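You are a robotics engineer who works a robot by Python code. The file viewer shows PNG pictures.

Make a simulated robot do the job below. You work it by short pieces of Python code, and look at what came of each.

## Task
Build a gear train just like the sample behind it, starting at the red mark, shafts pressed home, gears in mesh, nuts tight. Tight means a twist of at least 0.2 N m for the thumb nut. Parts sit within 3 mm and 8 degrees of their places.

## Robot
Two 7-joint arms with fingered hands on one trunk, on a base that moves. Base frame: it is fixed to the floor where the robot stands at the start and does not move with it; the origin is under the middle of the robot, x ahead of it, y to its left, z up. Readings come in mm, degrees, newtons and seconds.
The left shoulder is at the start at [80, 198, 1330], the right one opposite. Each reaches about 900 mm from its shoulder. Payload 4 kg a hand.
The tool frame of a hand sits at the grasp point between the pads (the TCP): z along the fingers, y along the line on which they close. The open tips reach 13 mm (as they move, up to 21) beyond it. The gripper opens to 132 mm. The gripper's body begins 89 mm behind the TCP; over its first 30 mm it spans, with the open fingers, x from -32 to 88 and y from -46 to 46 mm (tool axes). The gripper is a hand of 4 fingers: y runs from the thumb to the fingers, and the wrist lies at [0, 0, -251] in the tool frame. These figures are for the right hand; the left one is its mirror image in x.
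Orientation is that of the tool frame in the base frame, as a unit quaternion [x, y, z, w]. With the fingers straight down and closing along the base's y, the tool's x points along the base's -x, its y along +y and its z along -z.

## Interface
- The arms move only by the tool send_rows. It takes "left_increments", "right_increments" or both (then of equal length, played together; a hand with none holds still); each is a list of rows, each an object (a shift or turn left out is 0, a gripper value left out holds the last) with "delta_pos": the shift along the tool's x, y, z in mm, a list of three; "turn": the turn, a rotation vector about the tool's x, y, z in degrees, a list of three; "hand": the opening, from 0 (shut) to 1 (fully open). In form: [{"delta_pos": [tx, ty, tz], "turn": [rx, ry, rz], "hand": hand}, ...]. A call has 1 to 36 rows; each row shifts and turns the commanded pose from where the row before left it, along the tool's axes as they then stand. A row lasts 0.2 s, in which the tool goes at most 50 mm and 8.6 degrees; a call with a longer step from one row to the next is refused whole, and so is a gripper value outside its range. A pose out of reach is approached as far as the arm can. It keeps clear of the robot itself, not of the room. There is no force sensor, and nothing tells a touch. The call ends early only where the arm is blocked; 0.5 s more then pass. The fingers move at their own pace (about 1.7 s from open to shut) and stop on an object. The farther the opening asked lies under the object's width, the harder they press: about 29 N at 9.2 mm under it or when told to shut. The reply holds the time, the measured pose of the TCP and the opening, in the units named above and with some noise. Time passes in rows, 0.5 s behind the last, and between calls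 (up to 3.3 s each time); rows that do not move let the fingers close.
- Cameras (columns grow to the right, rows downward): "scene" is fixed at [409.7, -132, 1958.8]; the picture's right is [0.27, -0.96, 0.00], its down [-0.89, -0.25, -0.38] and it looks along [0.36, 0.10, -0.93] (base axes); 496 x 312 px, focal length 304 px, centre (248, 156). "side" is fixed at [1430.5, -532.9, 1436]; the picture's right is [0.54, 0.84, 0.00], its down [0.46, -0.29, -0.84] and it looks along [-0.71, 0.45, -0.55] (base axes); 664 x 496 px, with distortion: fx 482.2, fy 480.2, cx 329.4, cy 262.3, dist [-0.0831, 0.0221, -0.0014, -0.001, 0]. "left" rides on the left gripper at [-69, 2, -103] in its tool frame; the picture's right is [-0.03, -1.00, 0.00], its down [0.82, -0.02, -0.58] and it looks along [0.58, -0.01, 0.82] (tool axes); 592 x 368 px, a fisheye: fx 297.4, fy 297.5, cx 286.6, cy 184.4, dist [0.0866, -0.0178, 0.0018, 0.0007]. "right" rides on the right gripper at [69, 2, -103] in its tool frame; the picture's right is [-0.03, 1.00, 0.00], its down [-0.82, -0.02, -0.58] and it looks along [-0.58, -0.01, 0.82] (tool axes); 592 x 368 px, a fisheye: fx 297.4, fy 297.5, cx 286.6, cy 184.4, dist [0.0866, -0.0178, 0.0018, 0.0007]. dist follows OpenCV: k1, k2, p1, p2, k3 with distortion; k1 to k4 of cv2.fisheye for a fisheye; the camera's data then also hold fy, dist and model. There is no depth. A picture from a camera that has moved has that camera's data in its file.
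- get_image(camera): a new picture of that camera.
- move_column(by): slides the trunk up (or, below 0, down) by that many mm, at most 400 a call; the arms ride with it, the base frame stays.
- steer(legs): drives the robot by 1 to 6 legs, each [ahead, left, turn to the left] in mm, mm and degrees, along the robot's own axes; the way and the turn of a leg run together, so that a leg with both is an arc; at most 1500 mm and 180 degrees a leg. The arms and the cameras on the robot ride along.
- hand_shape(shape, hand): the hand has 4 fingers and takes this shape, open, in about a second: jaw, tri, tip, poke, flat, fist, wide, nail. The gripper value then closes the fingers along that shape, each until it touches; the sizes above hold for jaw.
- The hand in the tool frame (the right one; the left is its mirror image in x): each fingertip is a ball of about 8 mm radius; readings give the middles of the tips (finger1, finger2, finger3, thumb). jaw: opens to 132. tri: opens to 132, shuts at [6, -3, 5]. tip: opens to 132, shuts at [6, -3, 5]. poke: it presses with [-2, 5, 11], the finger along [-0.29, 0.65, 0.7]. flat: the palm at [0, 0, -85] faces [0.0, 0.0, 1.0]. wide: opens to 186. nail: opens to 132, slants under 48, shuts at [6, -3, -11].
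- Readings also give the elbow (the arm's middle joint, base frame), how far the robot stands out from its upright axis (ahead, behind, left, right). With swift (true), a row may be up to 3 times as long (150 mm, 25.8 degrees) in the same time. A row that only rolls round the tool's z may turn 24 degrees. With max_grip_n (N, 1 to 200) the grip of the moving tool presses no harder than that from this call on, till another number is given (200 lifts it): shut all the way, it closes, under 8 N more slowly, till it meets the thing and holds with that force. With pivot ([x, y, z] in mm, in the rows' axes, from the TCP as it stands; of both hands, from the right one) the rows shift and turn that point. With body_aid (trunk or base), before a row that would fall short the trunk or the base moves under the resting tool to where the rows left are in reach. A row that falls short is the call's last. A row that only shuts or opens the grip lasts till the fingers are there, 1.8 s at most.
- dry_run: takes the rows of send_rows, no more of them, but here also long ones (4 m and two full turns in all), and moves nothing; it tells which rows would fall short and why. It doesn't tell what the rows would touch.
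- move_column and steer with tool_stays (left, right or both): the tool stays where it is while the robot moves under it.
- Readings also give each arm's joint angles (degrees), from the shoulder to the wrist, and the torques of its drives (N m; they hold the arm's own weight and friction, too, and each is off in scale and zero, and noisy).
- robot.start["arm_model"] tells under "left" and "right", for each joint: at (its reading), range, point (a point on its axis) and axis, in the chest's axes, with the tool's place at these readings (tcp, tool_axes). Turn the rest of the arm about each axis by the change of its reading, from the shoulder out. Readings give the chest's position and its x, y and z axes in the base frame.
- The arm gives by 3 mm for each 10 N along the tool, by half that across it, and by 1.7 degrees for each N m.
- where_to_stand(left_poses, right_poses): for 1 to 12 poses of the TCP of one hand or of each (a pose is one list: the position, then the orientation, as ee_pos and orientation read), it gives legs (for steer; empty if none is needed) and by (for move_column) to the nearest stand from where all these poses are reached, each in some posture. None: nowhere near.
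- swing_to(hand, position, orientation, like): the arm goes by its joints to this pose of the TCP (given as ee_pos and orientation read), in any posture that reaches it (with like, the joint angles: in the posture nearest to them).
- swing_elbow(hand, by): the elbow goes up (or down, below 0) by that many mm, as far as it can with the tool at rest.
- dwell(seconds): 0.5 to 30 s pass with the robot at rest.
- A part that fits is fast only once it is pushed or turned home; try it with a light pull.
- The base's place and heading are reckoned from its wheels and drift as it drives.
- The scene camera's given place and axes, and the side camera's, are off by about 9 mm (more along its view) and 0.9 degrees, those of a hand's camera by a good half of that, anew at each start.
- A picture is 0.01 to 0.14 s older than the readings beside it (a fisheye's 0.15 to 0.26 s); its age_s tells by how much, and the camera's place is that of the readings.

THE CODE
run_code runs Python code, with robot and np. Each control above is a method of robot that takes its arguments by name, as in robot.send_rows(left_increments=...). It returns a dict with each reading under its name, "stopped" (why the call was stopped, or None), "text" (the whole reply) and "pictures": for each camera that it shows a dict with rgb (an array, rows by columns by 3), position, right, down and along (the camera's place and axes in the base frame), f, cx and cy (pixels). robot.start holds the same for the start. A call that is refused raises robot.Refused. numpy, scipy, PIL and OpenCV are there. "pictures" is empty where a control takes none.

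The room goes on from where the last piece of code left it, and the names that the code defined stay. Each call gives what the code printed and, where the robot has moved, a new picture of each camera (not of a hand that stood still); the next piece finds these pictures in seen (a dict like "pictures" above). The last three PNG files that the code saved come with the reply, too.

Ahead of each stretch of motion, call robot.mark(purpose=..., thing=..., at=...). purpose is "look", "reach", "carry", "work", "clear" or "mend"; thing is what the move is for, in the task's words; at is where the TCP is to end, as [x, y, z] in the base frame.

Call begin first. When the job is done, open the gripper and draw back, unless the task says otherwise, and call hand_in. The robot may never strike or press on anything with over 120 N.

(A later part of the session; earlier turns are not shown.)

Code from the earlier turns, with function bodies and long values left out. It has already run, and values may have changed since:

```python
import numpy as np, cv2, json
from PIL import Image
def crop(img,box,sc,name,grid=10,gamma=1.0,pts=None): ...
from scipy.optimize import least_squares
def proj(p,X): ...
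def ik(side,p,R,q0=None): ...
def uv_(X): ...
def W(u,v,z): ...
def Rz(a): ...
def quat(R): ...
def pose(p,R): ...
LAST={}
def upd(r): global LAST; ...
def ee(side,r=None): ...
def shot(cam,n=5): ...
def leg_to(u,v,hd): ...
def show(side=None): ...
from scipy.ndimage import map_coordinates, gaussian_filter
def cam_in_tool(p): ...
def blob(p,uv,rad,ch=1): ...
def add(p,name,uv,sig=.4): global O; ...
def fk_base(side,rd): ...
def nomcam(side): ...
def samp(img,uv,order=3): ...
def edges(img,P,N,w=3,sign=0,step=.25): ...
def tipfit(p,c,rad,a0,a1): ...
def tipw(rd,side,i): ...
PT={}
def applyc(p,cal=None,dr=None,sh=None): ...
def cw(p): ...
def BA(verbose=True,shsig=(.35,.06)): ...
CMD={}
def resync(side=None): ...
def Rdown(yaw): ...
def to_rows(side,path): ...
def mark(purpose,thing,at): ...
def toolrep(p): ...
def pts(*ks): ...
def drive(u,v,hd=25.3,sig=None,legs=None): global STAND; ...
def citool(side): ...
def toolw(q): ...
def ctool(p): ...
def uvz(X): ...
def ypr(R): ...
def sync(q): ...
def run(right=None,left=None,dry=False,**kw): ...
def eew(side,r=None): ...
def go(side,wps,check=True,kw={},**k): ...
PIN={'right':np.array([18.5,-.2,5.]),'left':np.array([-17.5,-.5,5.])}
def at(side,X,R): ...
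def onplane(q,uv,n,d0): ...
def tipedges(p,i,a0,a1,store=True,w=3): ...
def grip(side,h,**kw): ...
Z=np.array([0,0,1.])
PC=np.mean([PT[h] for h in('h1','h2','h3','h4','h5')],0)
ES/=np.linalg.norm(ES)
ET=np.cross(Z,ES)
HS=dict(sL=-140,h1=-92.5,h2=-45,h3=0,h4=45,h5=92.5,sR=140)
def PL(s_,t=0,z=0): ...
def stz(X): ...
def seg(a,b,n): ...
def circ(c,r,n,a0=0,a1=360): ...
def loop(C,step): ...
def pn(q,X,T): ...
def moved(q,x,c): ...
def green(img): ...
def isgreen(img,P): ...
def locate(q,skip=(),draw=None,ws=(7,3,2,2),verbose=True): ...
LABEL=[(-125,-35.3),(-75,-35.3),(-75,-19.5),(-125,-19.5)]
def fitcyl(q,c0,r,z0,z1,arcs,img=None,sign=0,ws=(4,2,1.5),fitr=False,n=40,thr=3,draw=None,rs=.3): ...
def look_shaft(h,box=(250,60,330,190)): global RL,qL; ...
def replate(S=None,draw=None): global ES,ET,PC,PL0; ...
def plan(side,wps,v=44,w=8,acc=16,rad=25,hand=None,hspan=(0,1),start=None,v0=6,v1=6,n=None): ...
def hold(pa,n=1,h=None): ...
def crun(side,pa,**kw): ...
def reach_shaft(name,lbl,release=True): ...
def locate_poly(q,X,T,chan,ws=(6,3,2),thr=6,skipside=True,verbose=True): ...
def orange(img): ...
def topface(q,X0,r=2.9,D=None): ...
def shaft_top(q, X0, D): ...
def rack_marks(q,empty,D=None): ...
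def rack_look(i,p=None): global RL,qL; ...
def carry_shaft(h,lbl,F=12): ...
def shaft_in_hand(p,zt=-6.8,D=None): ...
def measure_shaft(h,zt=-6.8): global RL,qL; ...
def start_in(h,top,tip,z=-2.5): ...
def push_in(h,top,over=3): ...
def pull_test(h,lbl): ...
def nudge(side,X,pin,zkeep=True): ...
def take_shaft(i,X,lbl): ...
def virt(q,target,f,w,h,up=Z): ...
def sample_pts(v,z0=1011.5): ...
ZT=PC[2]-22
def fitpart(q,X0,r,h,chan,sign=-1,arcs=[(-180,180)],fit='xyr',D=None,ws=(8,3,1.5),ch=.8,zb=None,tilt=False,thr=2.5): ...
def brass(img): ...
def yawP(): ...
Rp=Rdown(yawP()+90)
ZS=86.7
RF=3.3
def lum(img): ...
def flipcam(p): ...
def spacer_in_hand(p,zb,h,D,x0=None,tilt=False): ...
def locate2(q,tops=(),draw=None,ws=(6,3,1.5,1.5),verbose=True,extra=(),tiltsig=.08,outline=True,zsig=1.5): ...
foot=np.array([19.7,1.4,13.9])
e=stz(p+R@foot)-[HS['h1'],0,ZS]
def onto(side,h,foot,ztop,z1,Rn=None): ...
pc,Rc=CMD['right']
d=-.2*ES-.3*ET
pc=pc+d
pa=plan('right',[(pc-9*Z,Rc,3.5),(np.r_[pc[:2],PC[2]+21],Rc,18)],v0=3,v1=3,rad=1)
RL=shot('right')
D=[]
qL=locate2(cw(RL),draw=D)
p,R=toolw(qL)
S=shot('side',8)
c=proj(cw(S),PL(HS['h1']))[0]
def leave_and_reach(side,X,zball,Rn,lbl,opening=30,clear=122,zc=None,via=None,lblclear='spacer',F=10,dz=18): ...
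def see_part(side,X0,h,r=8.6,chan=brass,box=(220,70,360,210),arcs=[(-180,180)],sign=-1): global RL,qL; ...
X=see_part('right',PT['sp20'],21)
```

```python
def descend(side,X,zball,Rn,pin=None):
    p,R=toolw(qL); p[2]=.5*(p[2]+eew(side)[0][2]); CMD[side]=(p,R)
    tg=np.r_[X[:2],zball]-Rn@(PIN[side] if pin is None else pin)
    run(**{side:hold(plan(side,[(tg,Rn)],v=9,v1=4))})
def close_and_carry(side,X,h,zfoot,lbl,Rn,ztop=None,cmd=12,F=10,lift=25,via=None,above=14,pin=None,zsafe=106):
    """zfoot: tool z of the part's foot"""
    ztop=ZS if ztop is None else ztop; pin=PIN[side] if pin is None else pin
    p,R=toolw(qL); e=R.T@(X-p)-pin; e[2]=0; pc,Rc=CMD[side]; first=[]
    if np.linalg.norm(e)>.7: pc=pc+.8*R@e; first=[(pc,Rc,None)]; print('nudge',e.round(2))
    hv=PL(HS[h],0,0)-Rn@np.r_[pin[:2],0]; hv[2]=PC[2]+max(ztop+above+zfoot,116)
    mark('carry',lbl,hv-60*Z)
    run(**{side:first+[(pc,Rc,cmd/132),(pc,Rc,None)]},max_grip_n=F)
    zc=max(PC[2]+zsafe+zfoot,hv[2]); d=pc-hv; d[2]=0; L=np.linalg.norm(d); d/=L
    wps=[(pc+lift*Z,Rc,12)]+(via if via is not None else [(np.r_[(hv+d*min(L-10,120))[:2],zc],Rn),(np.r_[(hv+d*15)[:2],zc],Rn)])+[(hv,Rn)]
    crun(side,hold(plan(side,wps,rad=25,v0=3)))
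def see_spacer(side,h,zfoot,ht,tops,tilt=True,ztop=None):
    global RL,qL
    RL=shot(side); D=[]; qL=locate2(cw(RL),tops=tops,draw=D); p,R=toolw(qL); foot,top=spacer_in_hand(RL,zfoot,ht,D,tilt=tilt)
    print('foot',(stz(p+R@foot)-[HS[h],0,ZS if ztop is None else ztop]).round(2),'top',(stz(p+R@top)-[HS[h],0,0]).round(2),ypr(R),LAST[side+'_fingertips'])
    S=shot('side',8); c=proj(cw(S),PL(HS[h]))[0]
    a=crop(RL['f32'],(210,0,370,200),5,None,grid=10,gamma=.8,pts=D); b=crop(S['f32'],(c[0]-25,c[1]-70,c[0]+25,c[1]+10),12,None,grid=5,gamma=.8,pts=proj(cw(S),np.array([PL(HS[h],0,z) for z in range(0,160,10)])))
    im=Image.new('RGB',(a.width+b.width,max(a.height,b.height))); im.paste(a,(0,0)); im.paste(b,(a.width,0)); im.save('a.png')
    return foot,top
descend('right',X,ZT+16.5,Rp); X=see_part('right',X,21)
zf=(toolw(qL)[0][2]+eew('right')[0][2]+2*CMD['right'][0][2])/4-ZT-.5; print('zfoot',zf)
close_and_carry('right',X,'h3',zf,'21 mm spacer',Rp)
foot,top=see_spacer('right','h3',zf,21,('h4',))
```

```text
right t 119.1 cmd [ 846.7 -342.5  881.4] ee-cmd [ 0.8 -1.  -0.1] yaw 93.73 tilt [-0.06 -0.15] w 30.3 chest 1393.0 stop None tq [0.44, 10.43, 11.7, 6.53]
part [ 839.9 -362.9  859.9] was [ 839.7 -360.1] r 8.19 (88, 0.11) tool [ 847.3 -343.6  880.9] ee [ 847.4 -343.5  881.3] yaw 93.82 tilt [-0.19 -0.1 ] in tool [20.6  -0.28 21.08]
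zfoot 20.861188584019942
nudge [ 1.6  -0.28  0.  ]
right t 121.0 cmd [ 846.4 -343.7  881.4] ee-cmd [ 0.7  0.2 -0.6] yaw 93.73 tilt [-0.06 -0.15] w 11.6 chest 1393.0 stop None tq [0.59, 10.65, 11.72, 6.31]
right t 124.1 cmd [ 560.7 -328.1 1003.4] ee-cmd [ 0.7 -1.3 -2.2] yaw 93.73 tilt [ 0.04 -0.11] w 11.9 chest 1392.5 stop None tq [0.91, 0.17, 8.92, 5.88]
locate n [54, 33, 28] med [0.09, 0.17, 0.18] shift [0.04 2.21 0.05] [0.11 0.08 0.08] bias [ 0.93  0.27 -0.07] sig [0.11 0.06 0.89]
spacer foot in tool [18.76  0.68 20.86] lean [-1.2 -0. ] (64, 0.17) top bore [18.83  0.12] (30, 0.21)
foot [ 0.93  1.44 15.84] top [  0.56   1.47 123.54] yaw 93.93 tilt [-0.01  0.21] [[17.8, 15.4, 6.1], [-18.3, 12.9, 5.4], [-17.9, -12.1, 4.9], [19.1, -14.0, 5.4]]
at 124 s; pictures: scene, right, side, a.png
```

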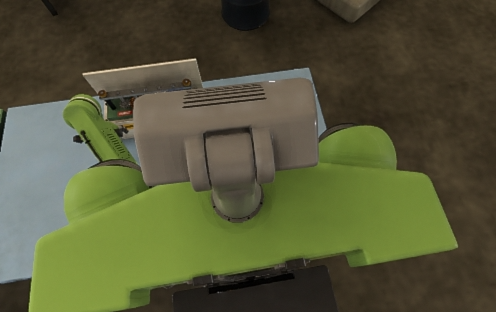

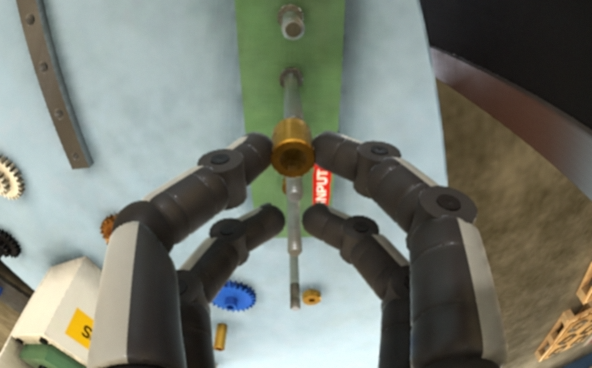

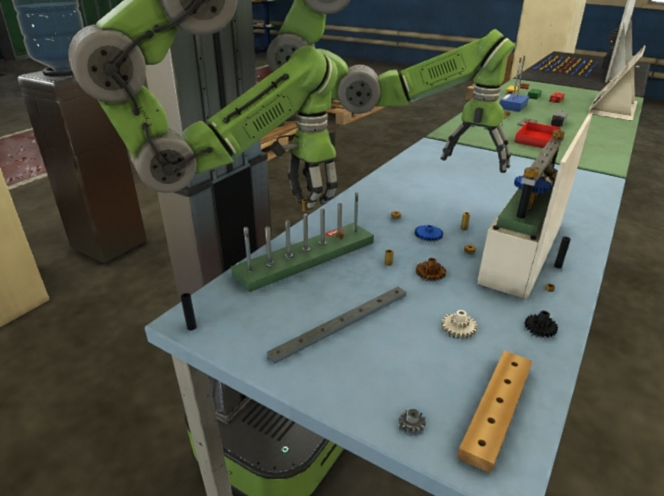

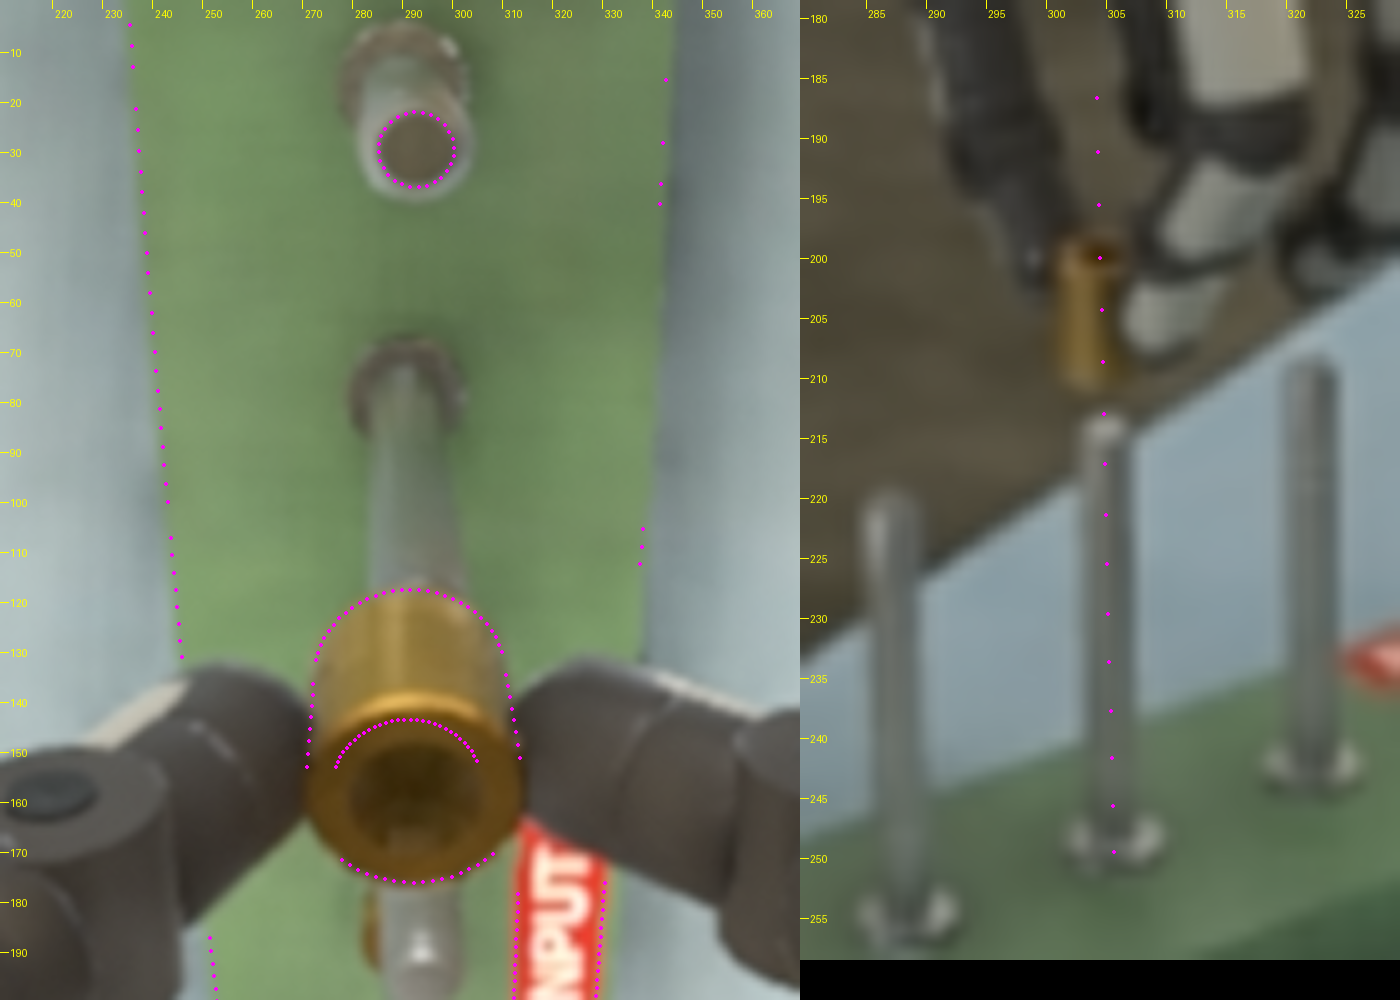

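```python
onto('right','h3',foot,ZS,3.0)
foot,top=see_spacer('right','h3',zf,21,('h4',))
```

```text
right t 125.6 cmd [ 561.2 -328.7  992.5] ee-cmd [ 0.2  1.  -3.6] yaw 93.73 tilt [0. 0.] w 11.9 chest 1394.7 stop None tq [0.16, 1.32, 8.21, 5.55]
locate n [62, 34, 28] med [0.09, 0.25, 0.12] shift [-0.46  2.59  0.29] [ 0.19  0.13 -0.02] bias [1.07 0.22 0.09] sig [0.11 0.07 0.92]
spacer foot in tool [18.86  0.6  20.86] lean [-1.2  0.1] (64, 0.19) top bore [18.01  0.59] (31, 0.17)
foot [0.3  1.11 2.35] top [-8.0000e-02  1.2100e+00  1.1005e+02] yaw 93.94 tilt [-0.08  0.21] [[17.8, 15.4, 6.1], [-18.3, 12.9, 5.4], [-17.9, -12.1, 4.9], [19.4, -14.9, 5.1]]
at 126 s; pictures: scene, right, side, a.png
```

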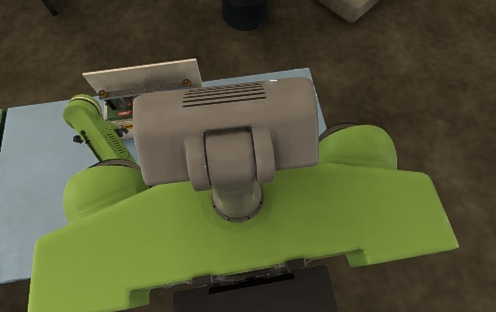

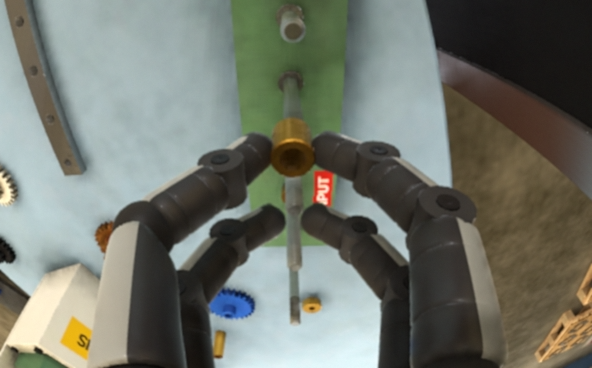

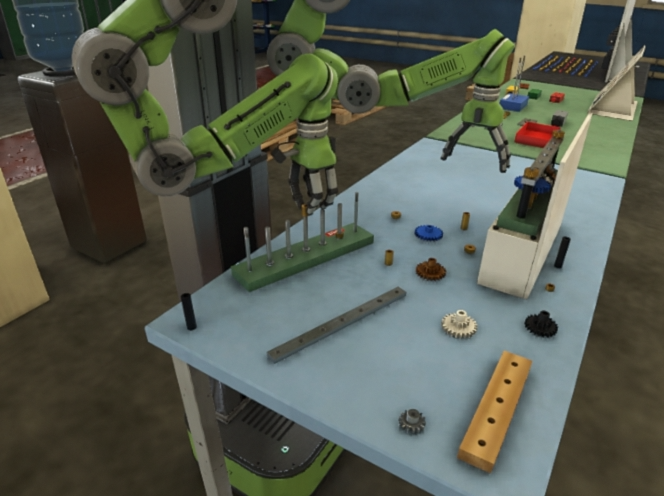

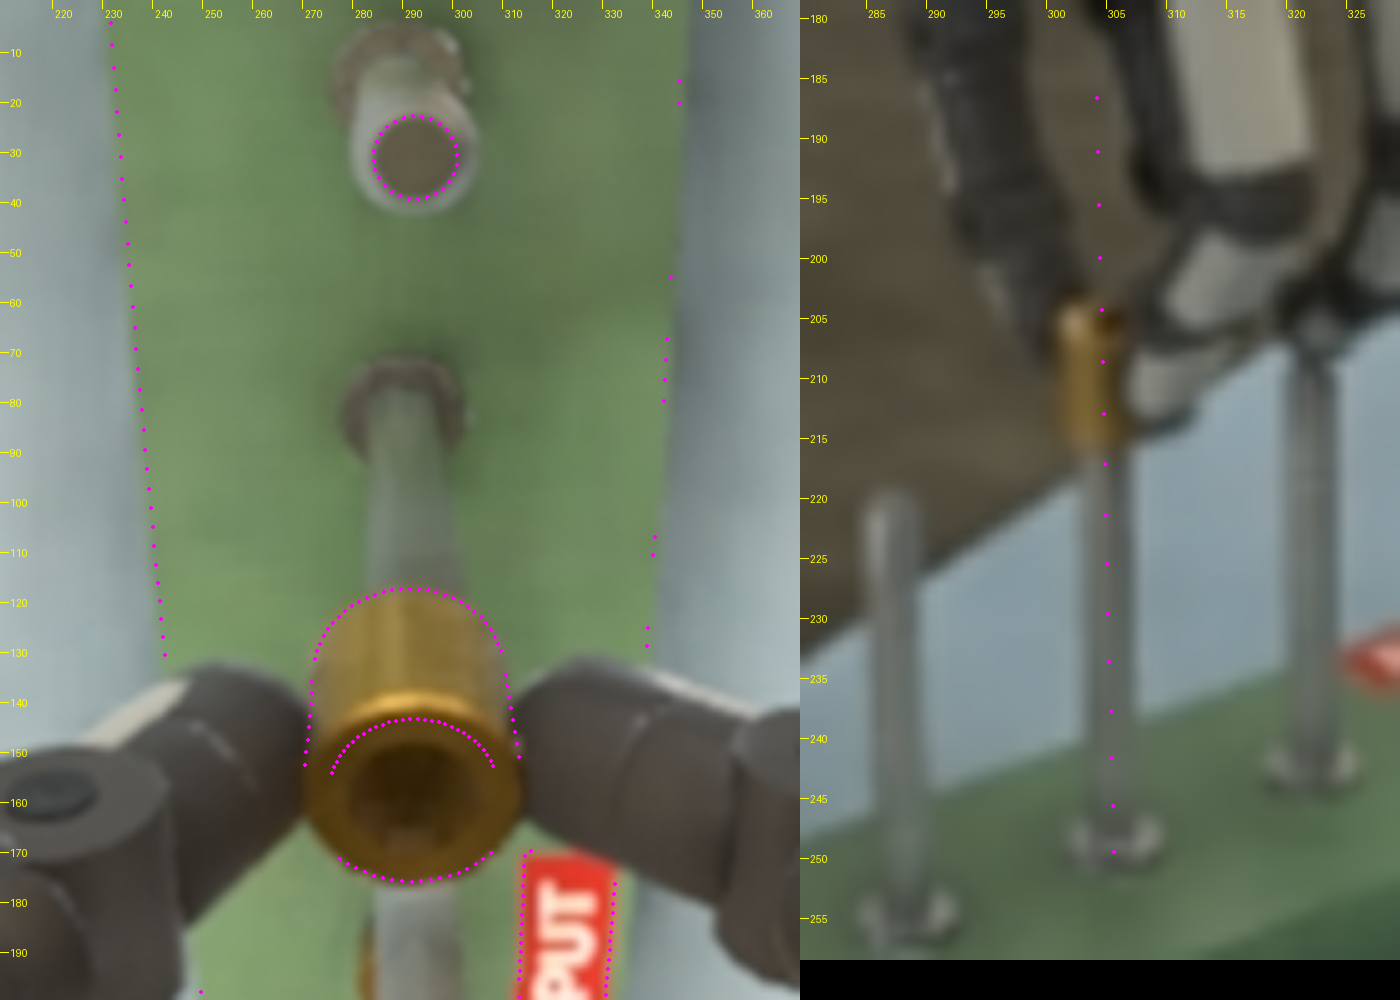

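```python
def slide_down(side,h,foot,zseat,ztop=None,vmax=18):
    ztop=ZS if ztop is None else ztop
    p,R=toolw(qL); e=stz(p+R@foot)-[HS[h],0,0]; pc,Rc=CMD[side]; p1=pc-e[0]*ES-e[1]*ET; d=e[2]-zseat
    first=[(p1,Rc,None)] if np.hypot(e[0],e[1])>.6 else []
    pa=first+plan(side,[(p1-(e[2]-ztop+6)*Z,Rc,3.5),(p1-d*Z,Rc,vmax)],v0=3,v1=3,rad=1,start=(p1,Rc))
    crun(side,hold(pa))
def see_down(side,h):
    global RL,qL
    RL=shot(side); S=shot('side',8); c=proj(cw(S),PL(HS[h]))[0]; print(LAST[side+'_fingertips']); qL=cw(RL)
    a=crop(RL['f32'],(170,0,410,300),3,None,grid=20,gamma=.8); b=crop(S['f32'],(c[0]-35,c[1]-65,c[0]+35,c[1]+10),12,None,grid=5,gamma=.8,pts=proj(cw(S),np.array([PL(HS[h],0,z) for z in range(0,130,10)])))
    im=Image.new('RGB',(a.width+b.width,max(a.height,b.height))); im.paste(a,(0,0)); im.paste(b,(a.width,0)); im.save('a.png')
slide_down('right','h3',foot,5.5); see_down('right','h3')
```

```text
right t 128.1 cmd [ 560.3 -328.   909. ] ee-cmd [-0.2  0.1 -3.5] yaw 93.73 tilt [-0.06 -0.15] w 12.8 chest 1394.7 stop None tq [0.87, 0.8, 7.03, 6.65]
[[18.4, 14.7, 5.8], [-18.7, 12.6, 4.1], [-18.0, -11.4, 4.4], [18.8, -14.4, 6.0]]
at 128 s; pictures: scene, right, side, a.png
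```

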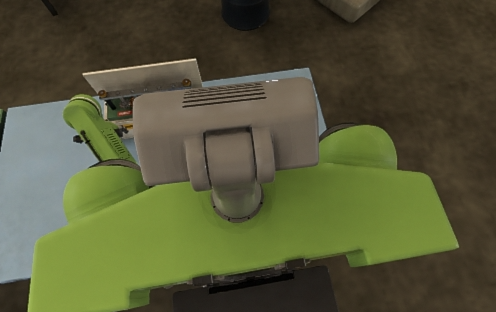

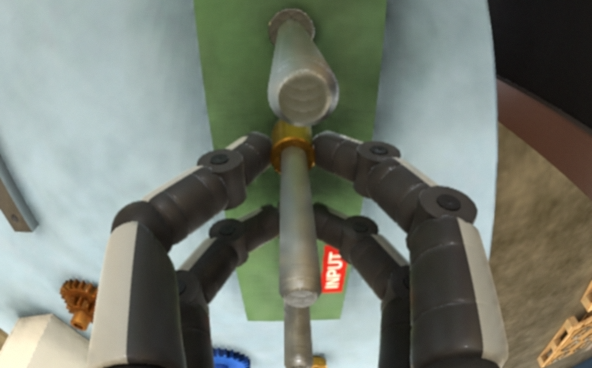

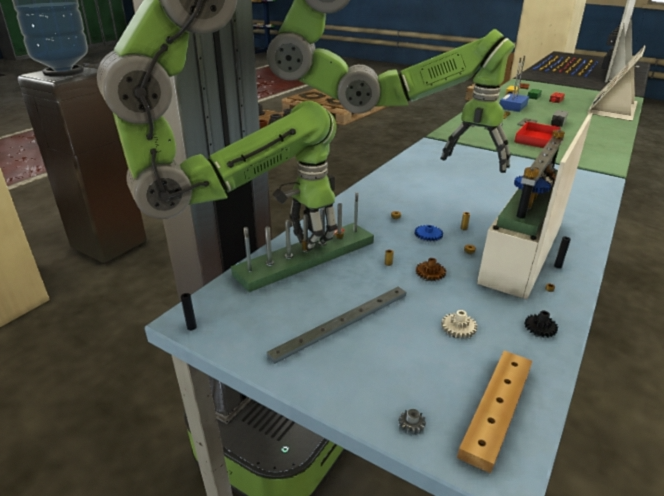

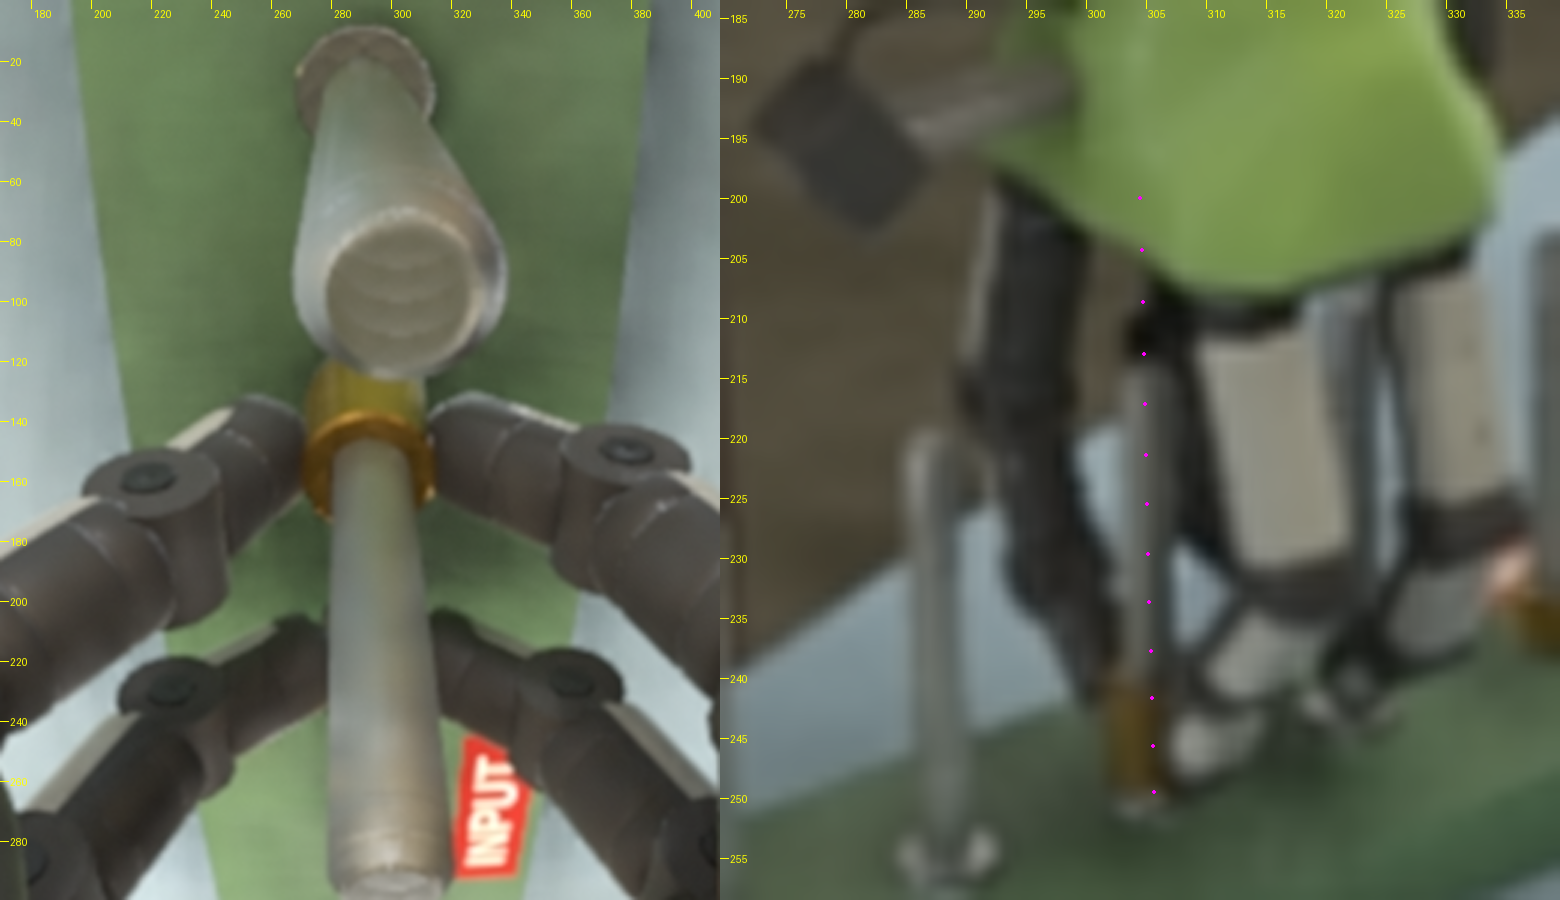

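```python
S=shot('side',6); C=shot('scene',6); Rr=shot('right',4)
crop(S['f32'],(0,0,664,496),2,'a.png',grid=50)
crop(C['f32'],(0,0,496,312),3,'b.png',grid=50)
crop(Rr['f32'],(0,0,592,368),2,'c.png',grid=50)
show()
print({k:uvz(v) for k,v in PT.items()})
```

```text
t 128.1 stop None base [ 388. -312.] 25.4 chest z 1394.7
left [ 691.  390. 1013.] uv [791.4  57.3] z-axis [-0.002  0.001 -1.   ] yaw 115.7 w 131.9 q [27.6, -29.8, 82.0, 61.6, 117.8, 150.3, -89.4] 
   tips [[-17.1, 73.5, 5.5], [18.8, 74.2, 4.6], [18.6, -73.7, 5.1], [-17.7, -74.8, 5.1]]
right [655.9 -58.7 905.5] uv [ 567.9 -333.4] z-axis [ 0.    -0.003 -1.   ] yaw 94.1 w 12.8 q [-60.4, -40.4, 31.4, 117.4, 126.8, 139.1, 28.5] 
   tips [[18.4, 14.7, 5.8], [-18.7, 12.6, 4.1], [-18.0, -11.4, 4.4], [18.8, -14.4, 6.0]]
{'h1': array([ 582.7, -258.2,  881.9]), 'h2': array([ 566.1, -302.7,  881.9]), 'h3': array([ 550.2, -344.9,  881.8]), 'h4': array([ 534.6, -386.9,  881.9]), 'h5': array([ 517.9, -431.5,  881.9]), 'sLb': array([ 599. , -213.3,  882.5]), 'sLt': array([ 599.4, -214.1,  981.7]), 'sRb': array([ 502. , -476.5,  882.9]), 'sRt': array([ 501.7, -476.2,  981.9]), 'cFL': array([ 643.1, -203.3,  881.8]), 'cFR': array([ 527.8, -512.1,  881.9]), 'cNR': array([ 457.9, -485.1,  881.9]), 'cNL': array([ 572.9, -177. ,  881.9]), 'post1': array([ 509.3, -652.8,  933.7]), 'blue': array([744.3, -98.8, 882.3]), 'brown': array([ 810. , -252.5,  894.3]), 'white': array([ 921.2, -395. ,  894. ]), 'black': array([1052. , -316.9,  895.2]), 'grey': array([ 934.6, -639.6,  883.5]), 'sp40': array([808.6, -21.6, 902.5]), 'sp30': array([ 717.6, -268.1,  891.9]), 'sp20': array([ 840.8, -361.3,  881.4]), 'sp10': array([ 932.3, -312.4,  869.9]), 'nutA': array([ 854.6, -124.9,  874. ]), 'nutB': array([639.5, -60. , 873.5]), 'bar1': array([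 782.1, -366.6,  870.2]), 'bar2': array([ 765.6, -411.2,  870.3]), 'sh1': array([1035.5, -463. ,  969.1]), 'sh2': array([1034.9, -506.5,  969.9]), 'sh3': array([1035. , -550.5,  969.5]), 'sh4': array([1034.5, -595. ,  969.7]), 'sh5': array([1034.4, -638.3,  969.2]), 'sh5c': array([1035.3, -638.4,  883.9]), 'rkNL': array([1059. , -439.5,  882.2]), 'rkFR': array([1059.5, -661.3,  881.3]), 'SnutR': array([ 955.1, -197.9, 1110.4]), 'SnutL': array([ 959.7,   80.7, 1110. ]), 'wallR': array([1008.3, -241.8, 1148.5]), 'wallL': array([1012.9,  125. , 1150. ]), 'boxNR': array([ 909.1, -239.4,  861.3]), 'screwNR': array([ 920. , -230.8,  993.6]), 'screwFR': array([ 991. , -232.1,  993.7]), 'bar3': array([ 749.1, -455.9,  870.5]), 'bar4': array([ 733.4, -497.8,  870.9]), 'bar5': array([ 717.7, -539.7,  871.5]), 'sp10b': array([1042.8, -184.3,  872.8])}
at 128 s; pictures: a.png, b.png, c.png
```

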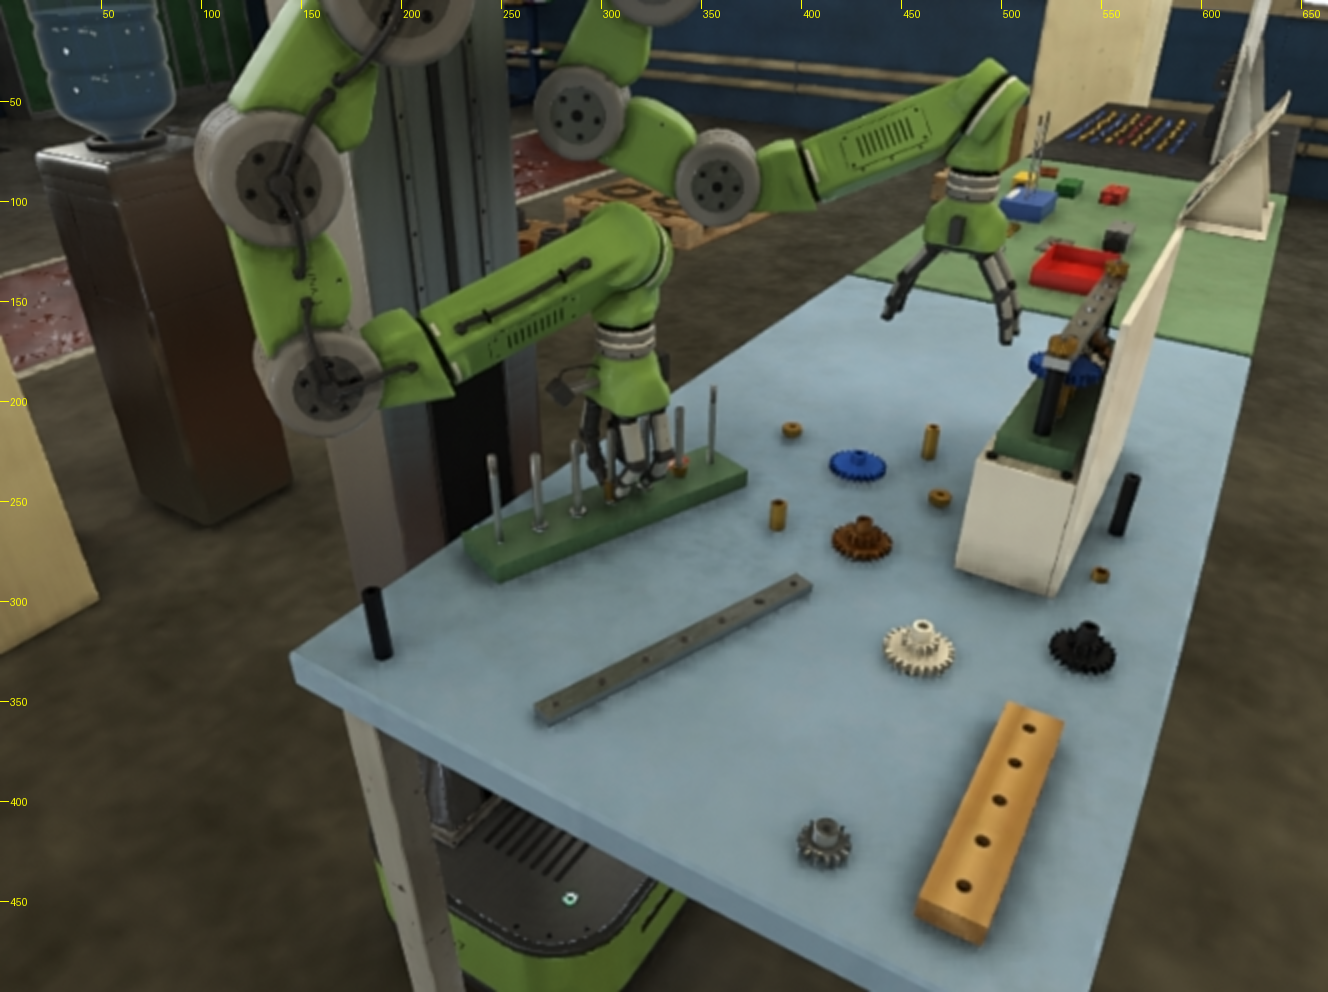

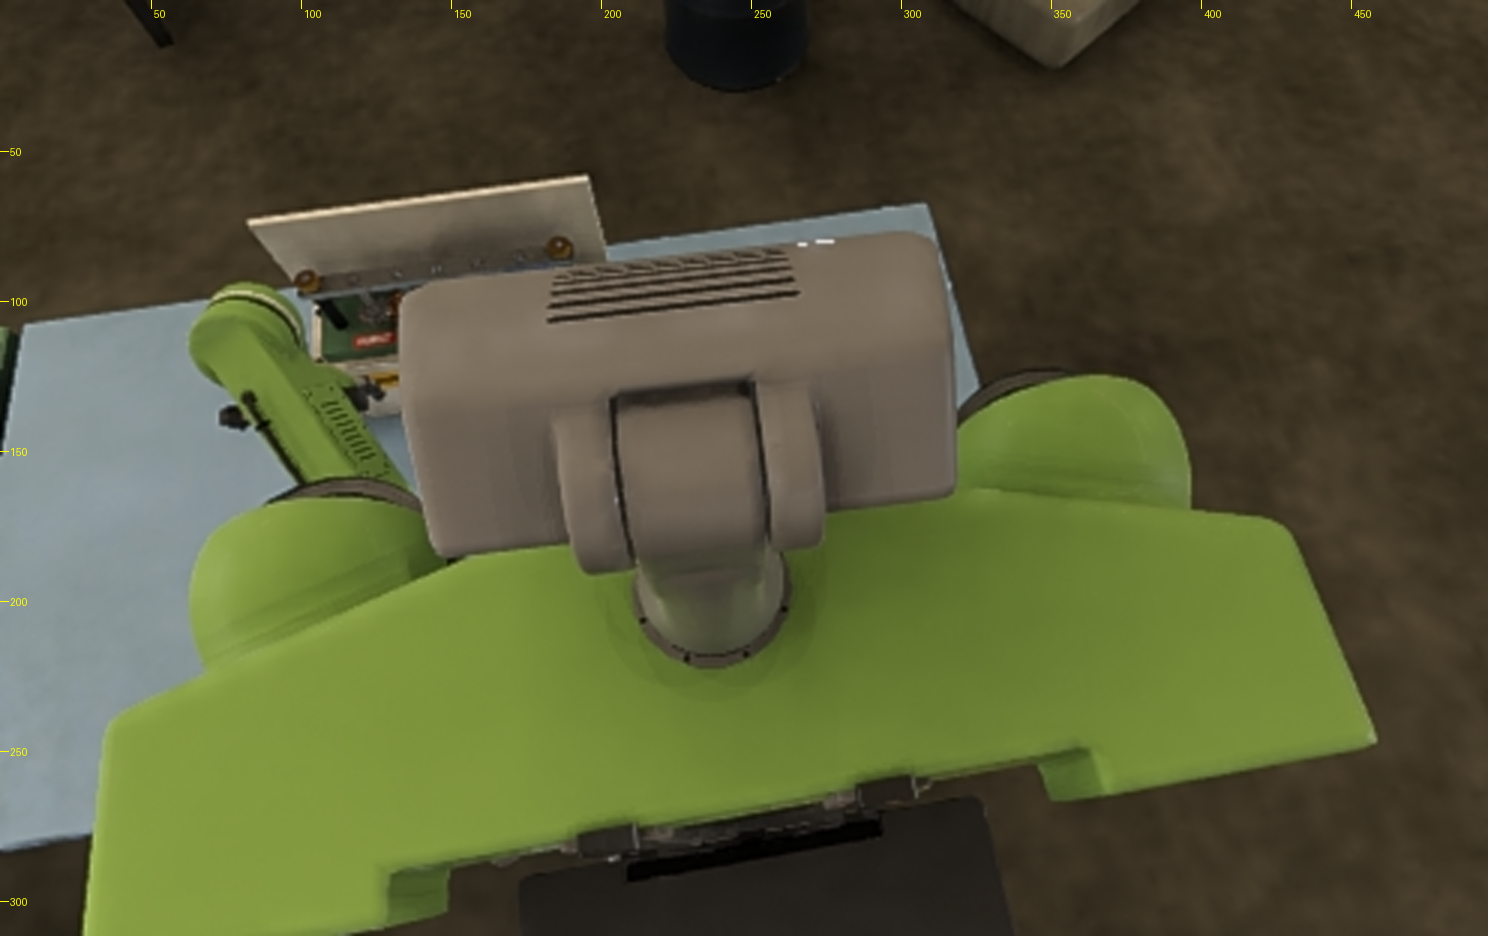

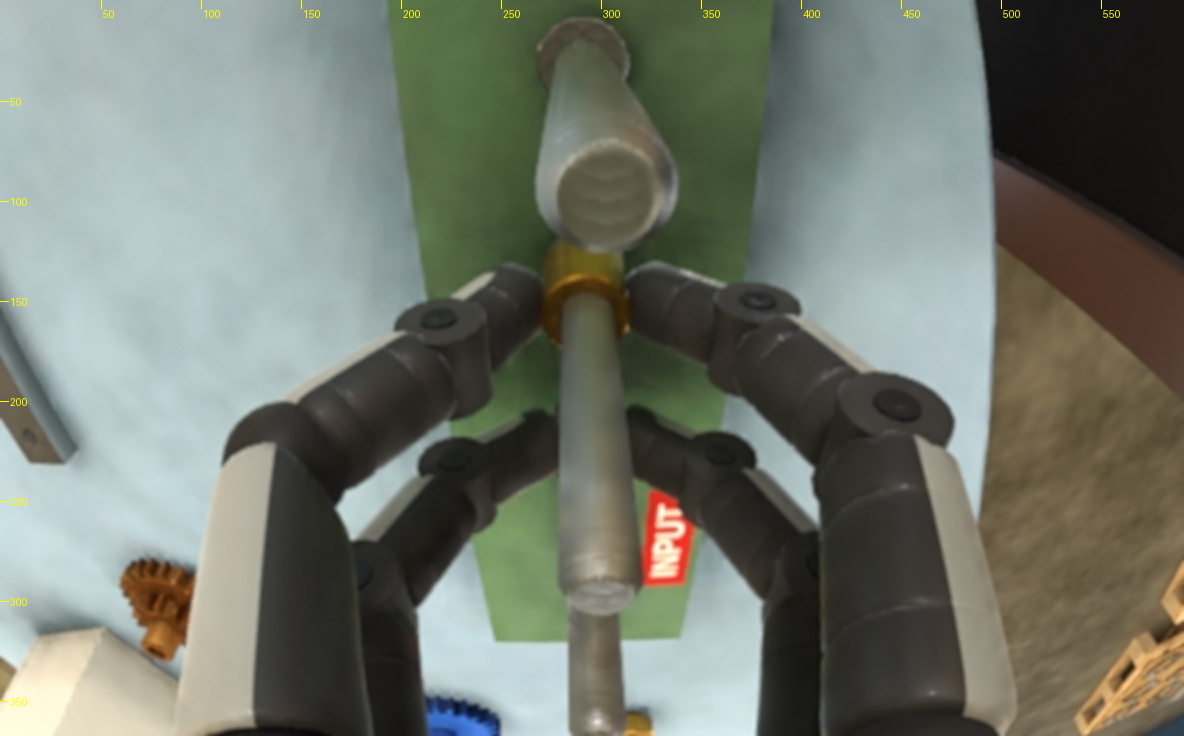

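```python
side='right'
leave_and_reach('right',PT['sp30'],ZT+27,Rp,'32 mm spacer')
X=see_part(side,PT['sp30'],32)
```

```text
right t 131.9 cmd [ 724.6 -250.4  909.9] ee-cmd [-0.7  1.1 -3.8] yaw 93.81 tilt [ 0.1  -0.58] w 28.2 chest 1393.5 stop None tq [0.26, 8.94, 10.22, 6.42]
part [ 715.1 -268.7  859.9] was [ 717.6 -268.1] r 8.54 (96, 0.21) tool [ 721.9 -250.7  907.2] ee [ 723.9 -249.3  906.1] yaw 93.85 tilt [ 0.04 -0.58] in tool [18.86 -0.06 47.48]
at 132 s; pictures: scene, right, side, a.png
```

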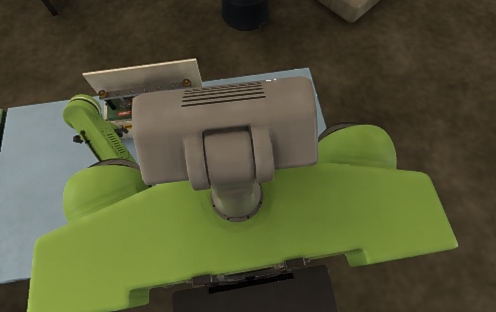

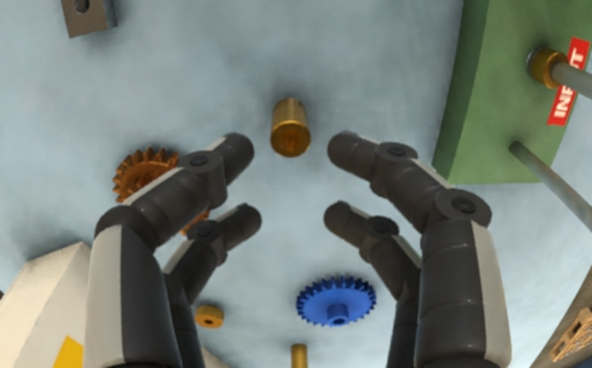

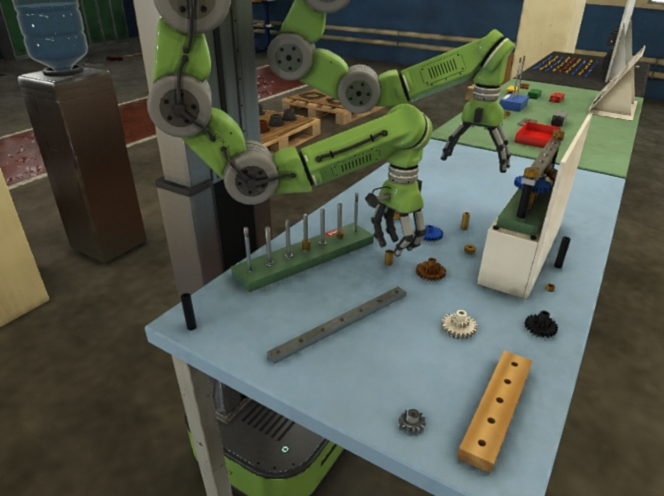

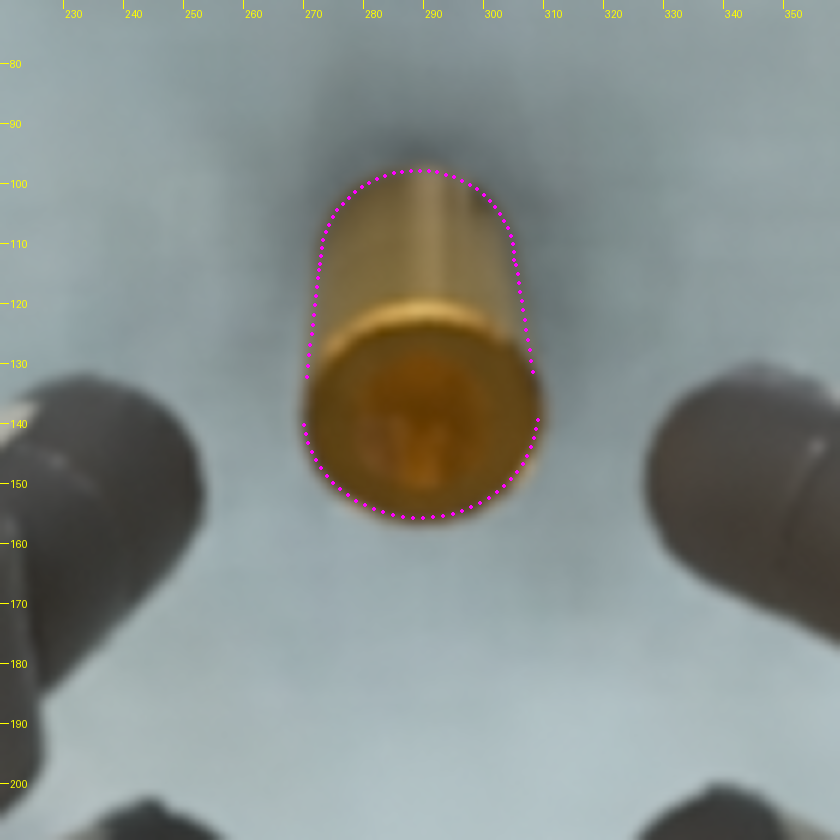

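```python
descend(side,X,ZT+27,Rp)
X=see_part(side,X,32)
```

```text
right t 132.7 cmd [ 722.1 -251.1  891.9] ee-cmd [ 2.3  1.5 -0.1] yaw 93.25 tilt [0.02 0.26] w 28.2 chest 1393.5 stop None tq [0.64, 7.8, 10.33, 6.56]
part [ 715.6 -268.9  859.9] was [ 715.1 -268.7] r 8.4 (96, 0.11) tool [ 723.2 -250.   891.8] ee [ 724.4 -249.6  891.8] yaw 93.32 tilt [-0.02  0.1 ] in tool [20.47 -0.07 31.89]
at 133 s; pictures: scene, right, side, a.png
```

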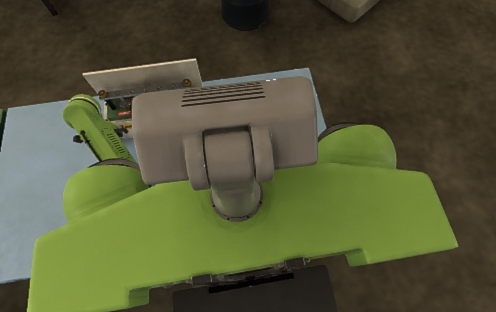

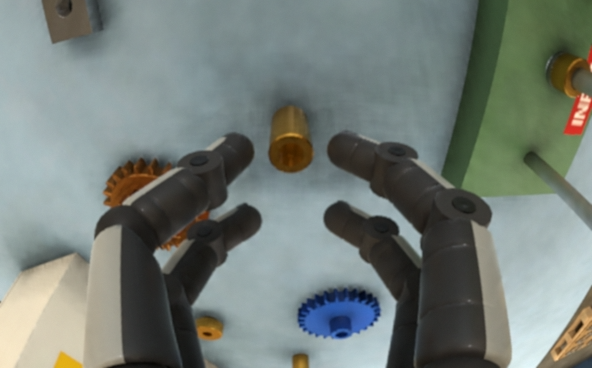

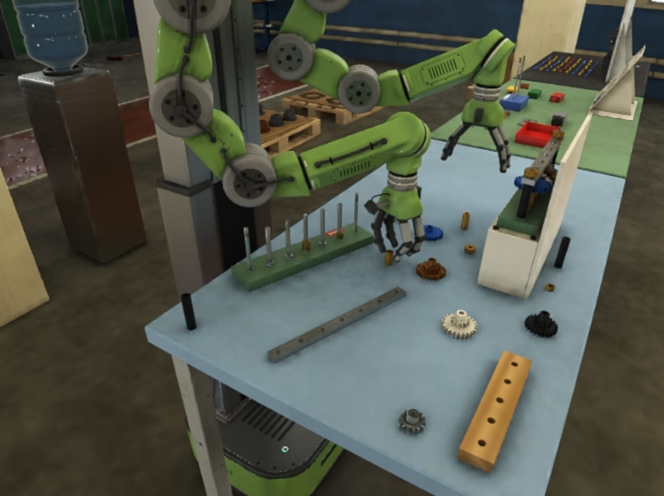

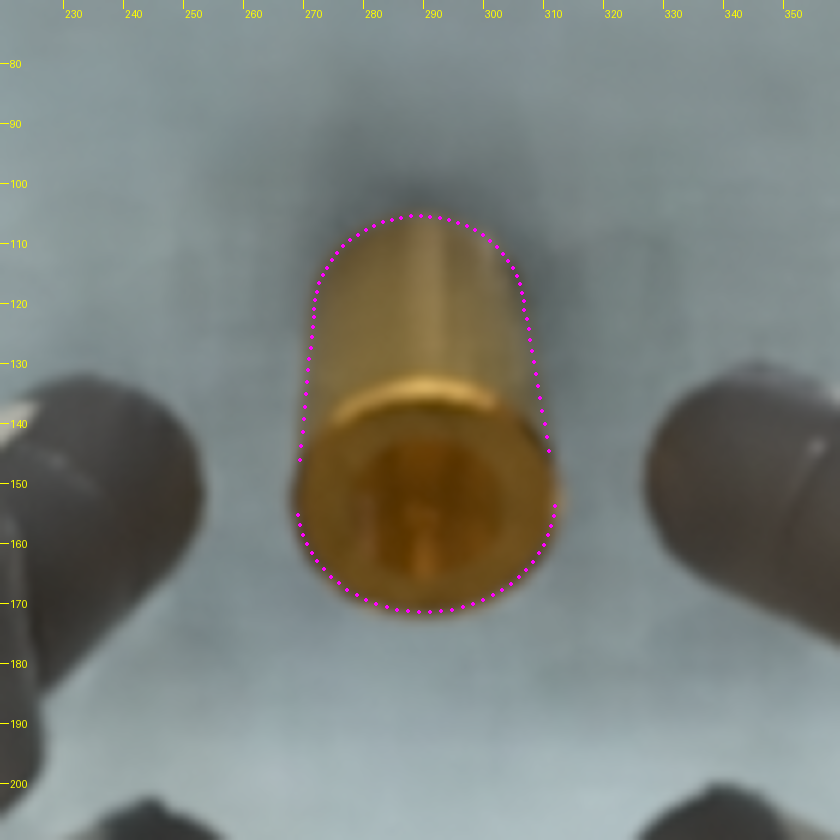

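```python
zf=31.4
close_and_carry(side,X,'h4',zf,'32 mm spacer',Rp)
foot,top=see_spacer(side,'h4',zf,32,('h5',))
```

```text
nudge [ 1.47 -0.07  0.  ]
right t 134.1 cmd [ 721.7 -252.2  891.9] ee-cmd [ 1.  -0.5 -1.1] yaw 93.25 tilt [0.02 0.26] w 13.3 chest 1393.5 stop None tq [0.65, 8.36, 10.83, 6.65]
right t 136.8 cmd [ 544.1 -370.  1014. ] ee-cmd [ 2.6  0.9 -0.2] yaw 93.25 tilt [0.09 0.4 ] w 12.9 chest 1392.1 stop None tq [1.06, -1.75, 7.76, 5.61]
locate n [82, 18, 28] med [0.11, 0.25, 0.09] shift [ 0.35  2.78 -1.61] [0.75 0.09 0.12] bias [ 0.27  0.   -0.32] sig [0.09 0.05 0.48]
spacer foot in tool [18.69  0.34 31.4 ] lean [-1.6 -0.4] (72, 0.28) top bore [19.7   1.31] (30, 0.25)
foot [-0.97  3.07 12.35] top [ -1.32   2.84 131.04] yaw 93.45 tilt [0.34 0.89] [[18.8, 15.2, 6.0], [-17.9, 12.0, 3.9], [-17.6, -11.6, 3.9], [18.5, -14.1, 5.2]]
at 137 s; pictures: scene, right, side, a.png
```

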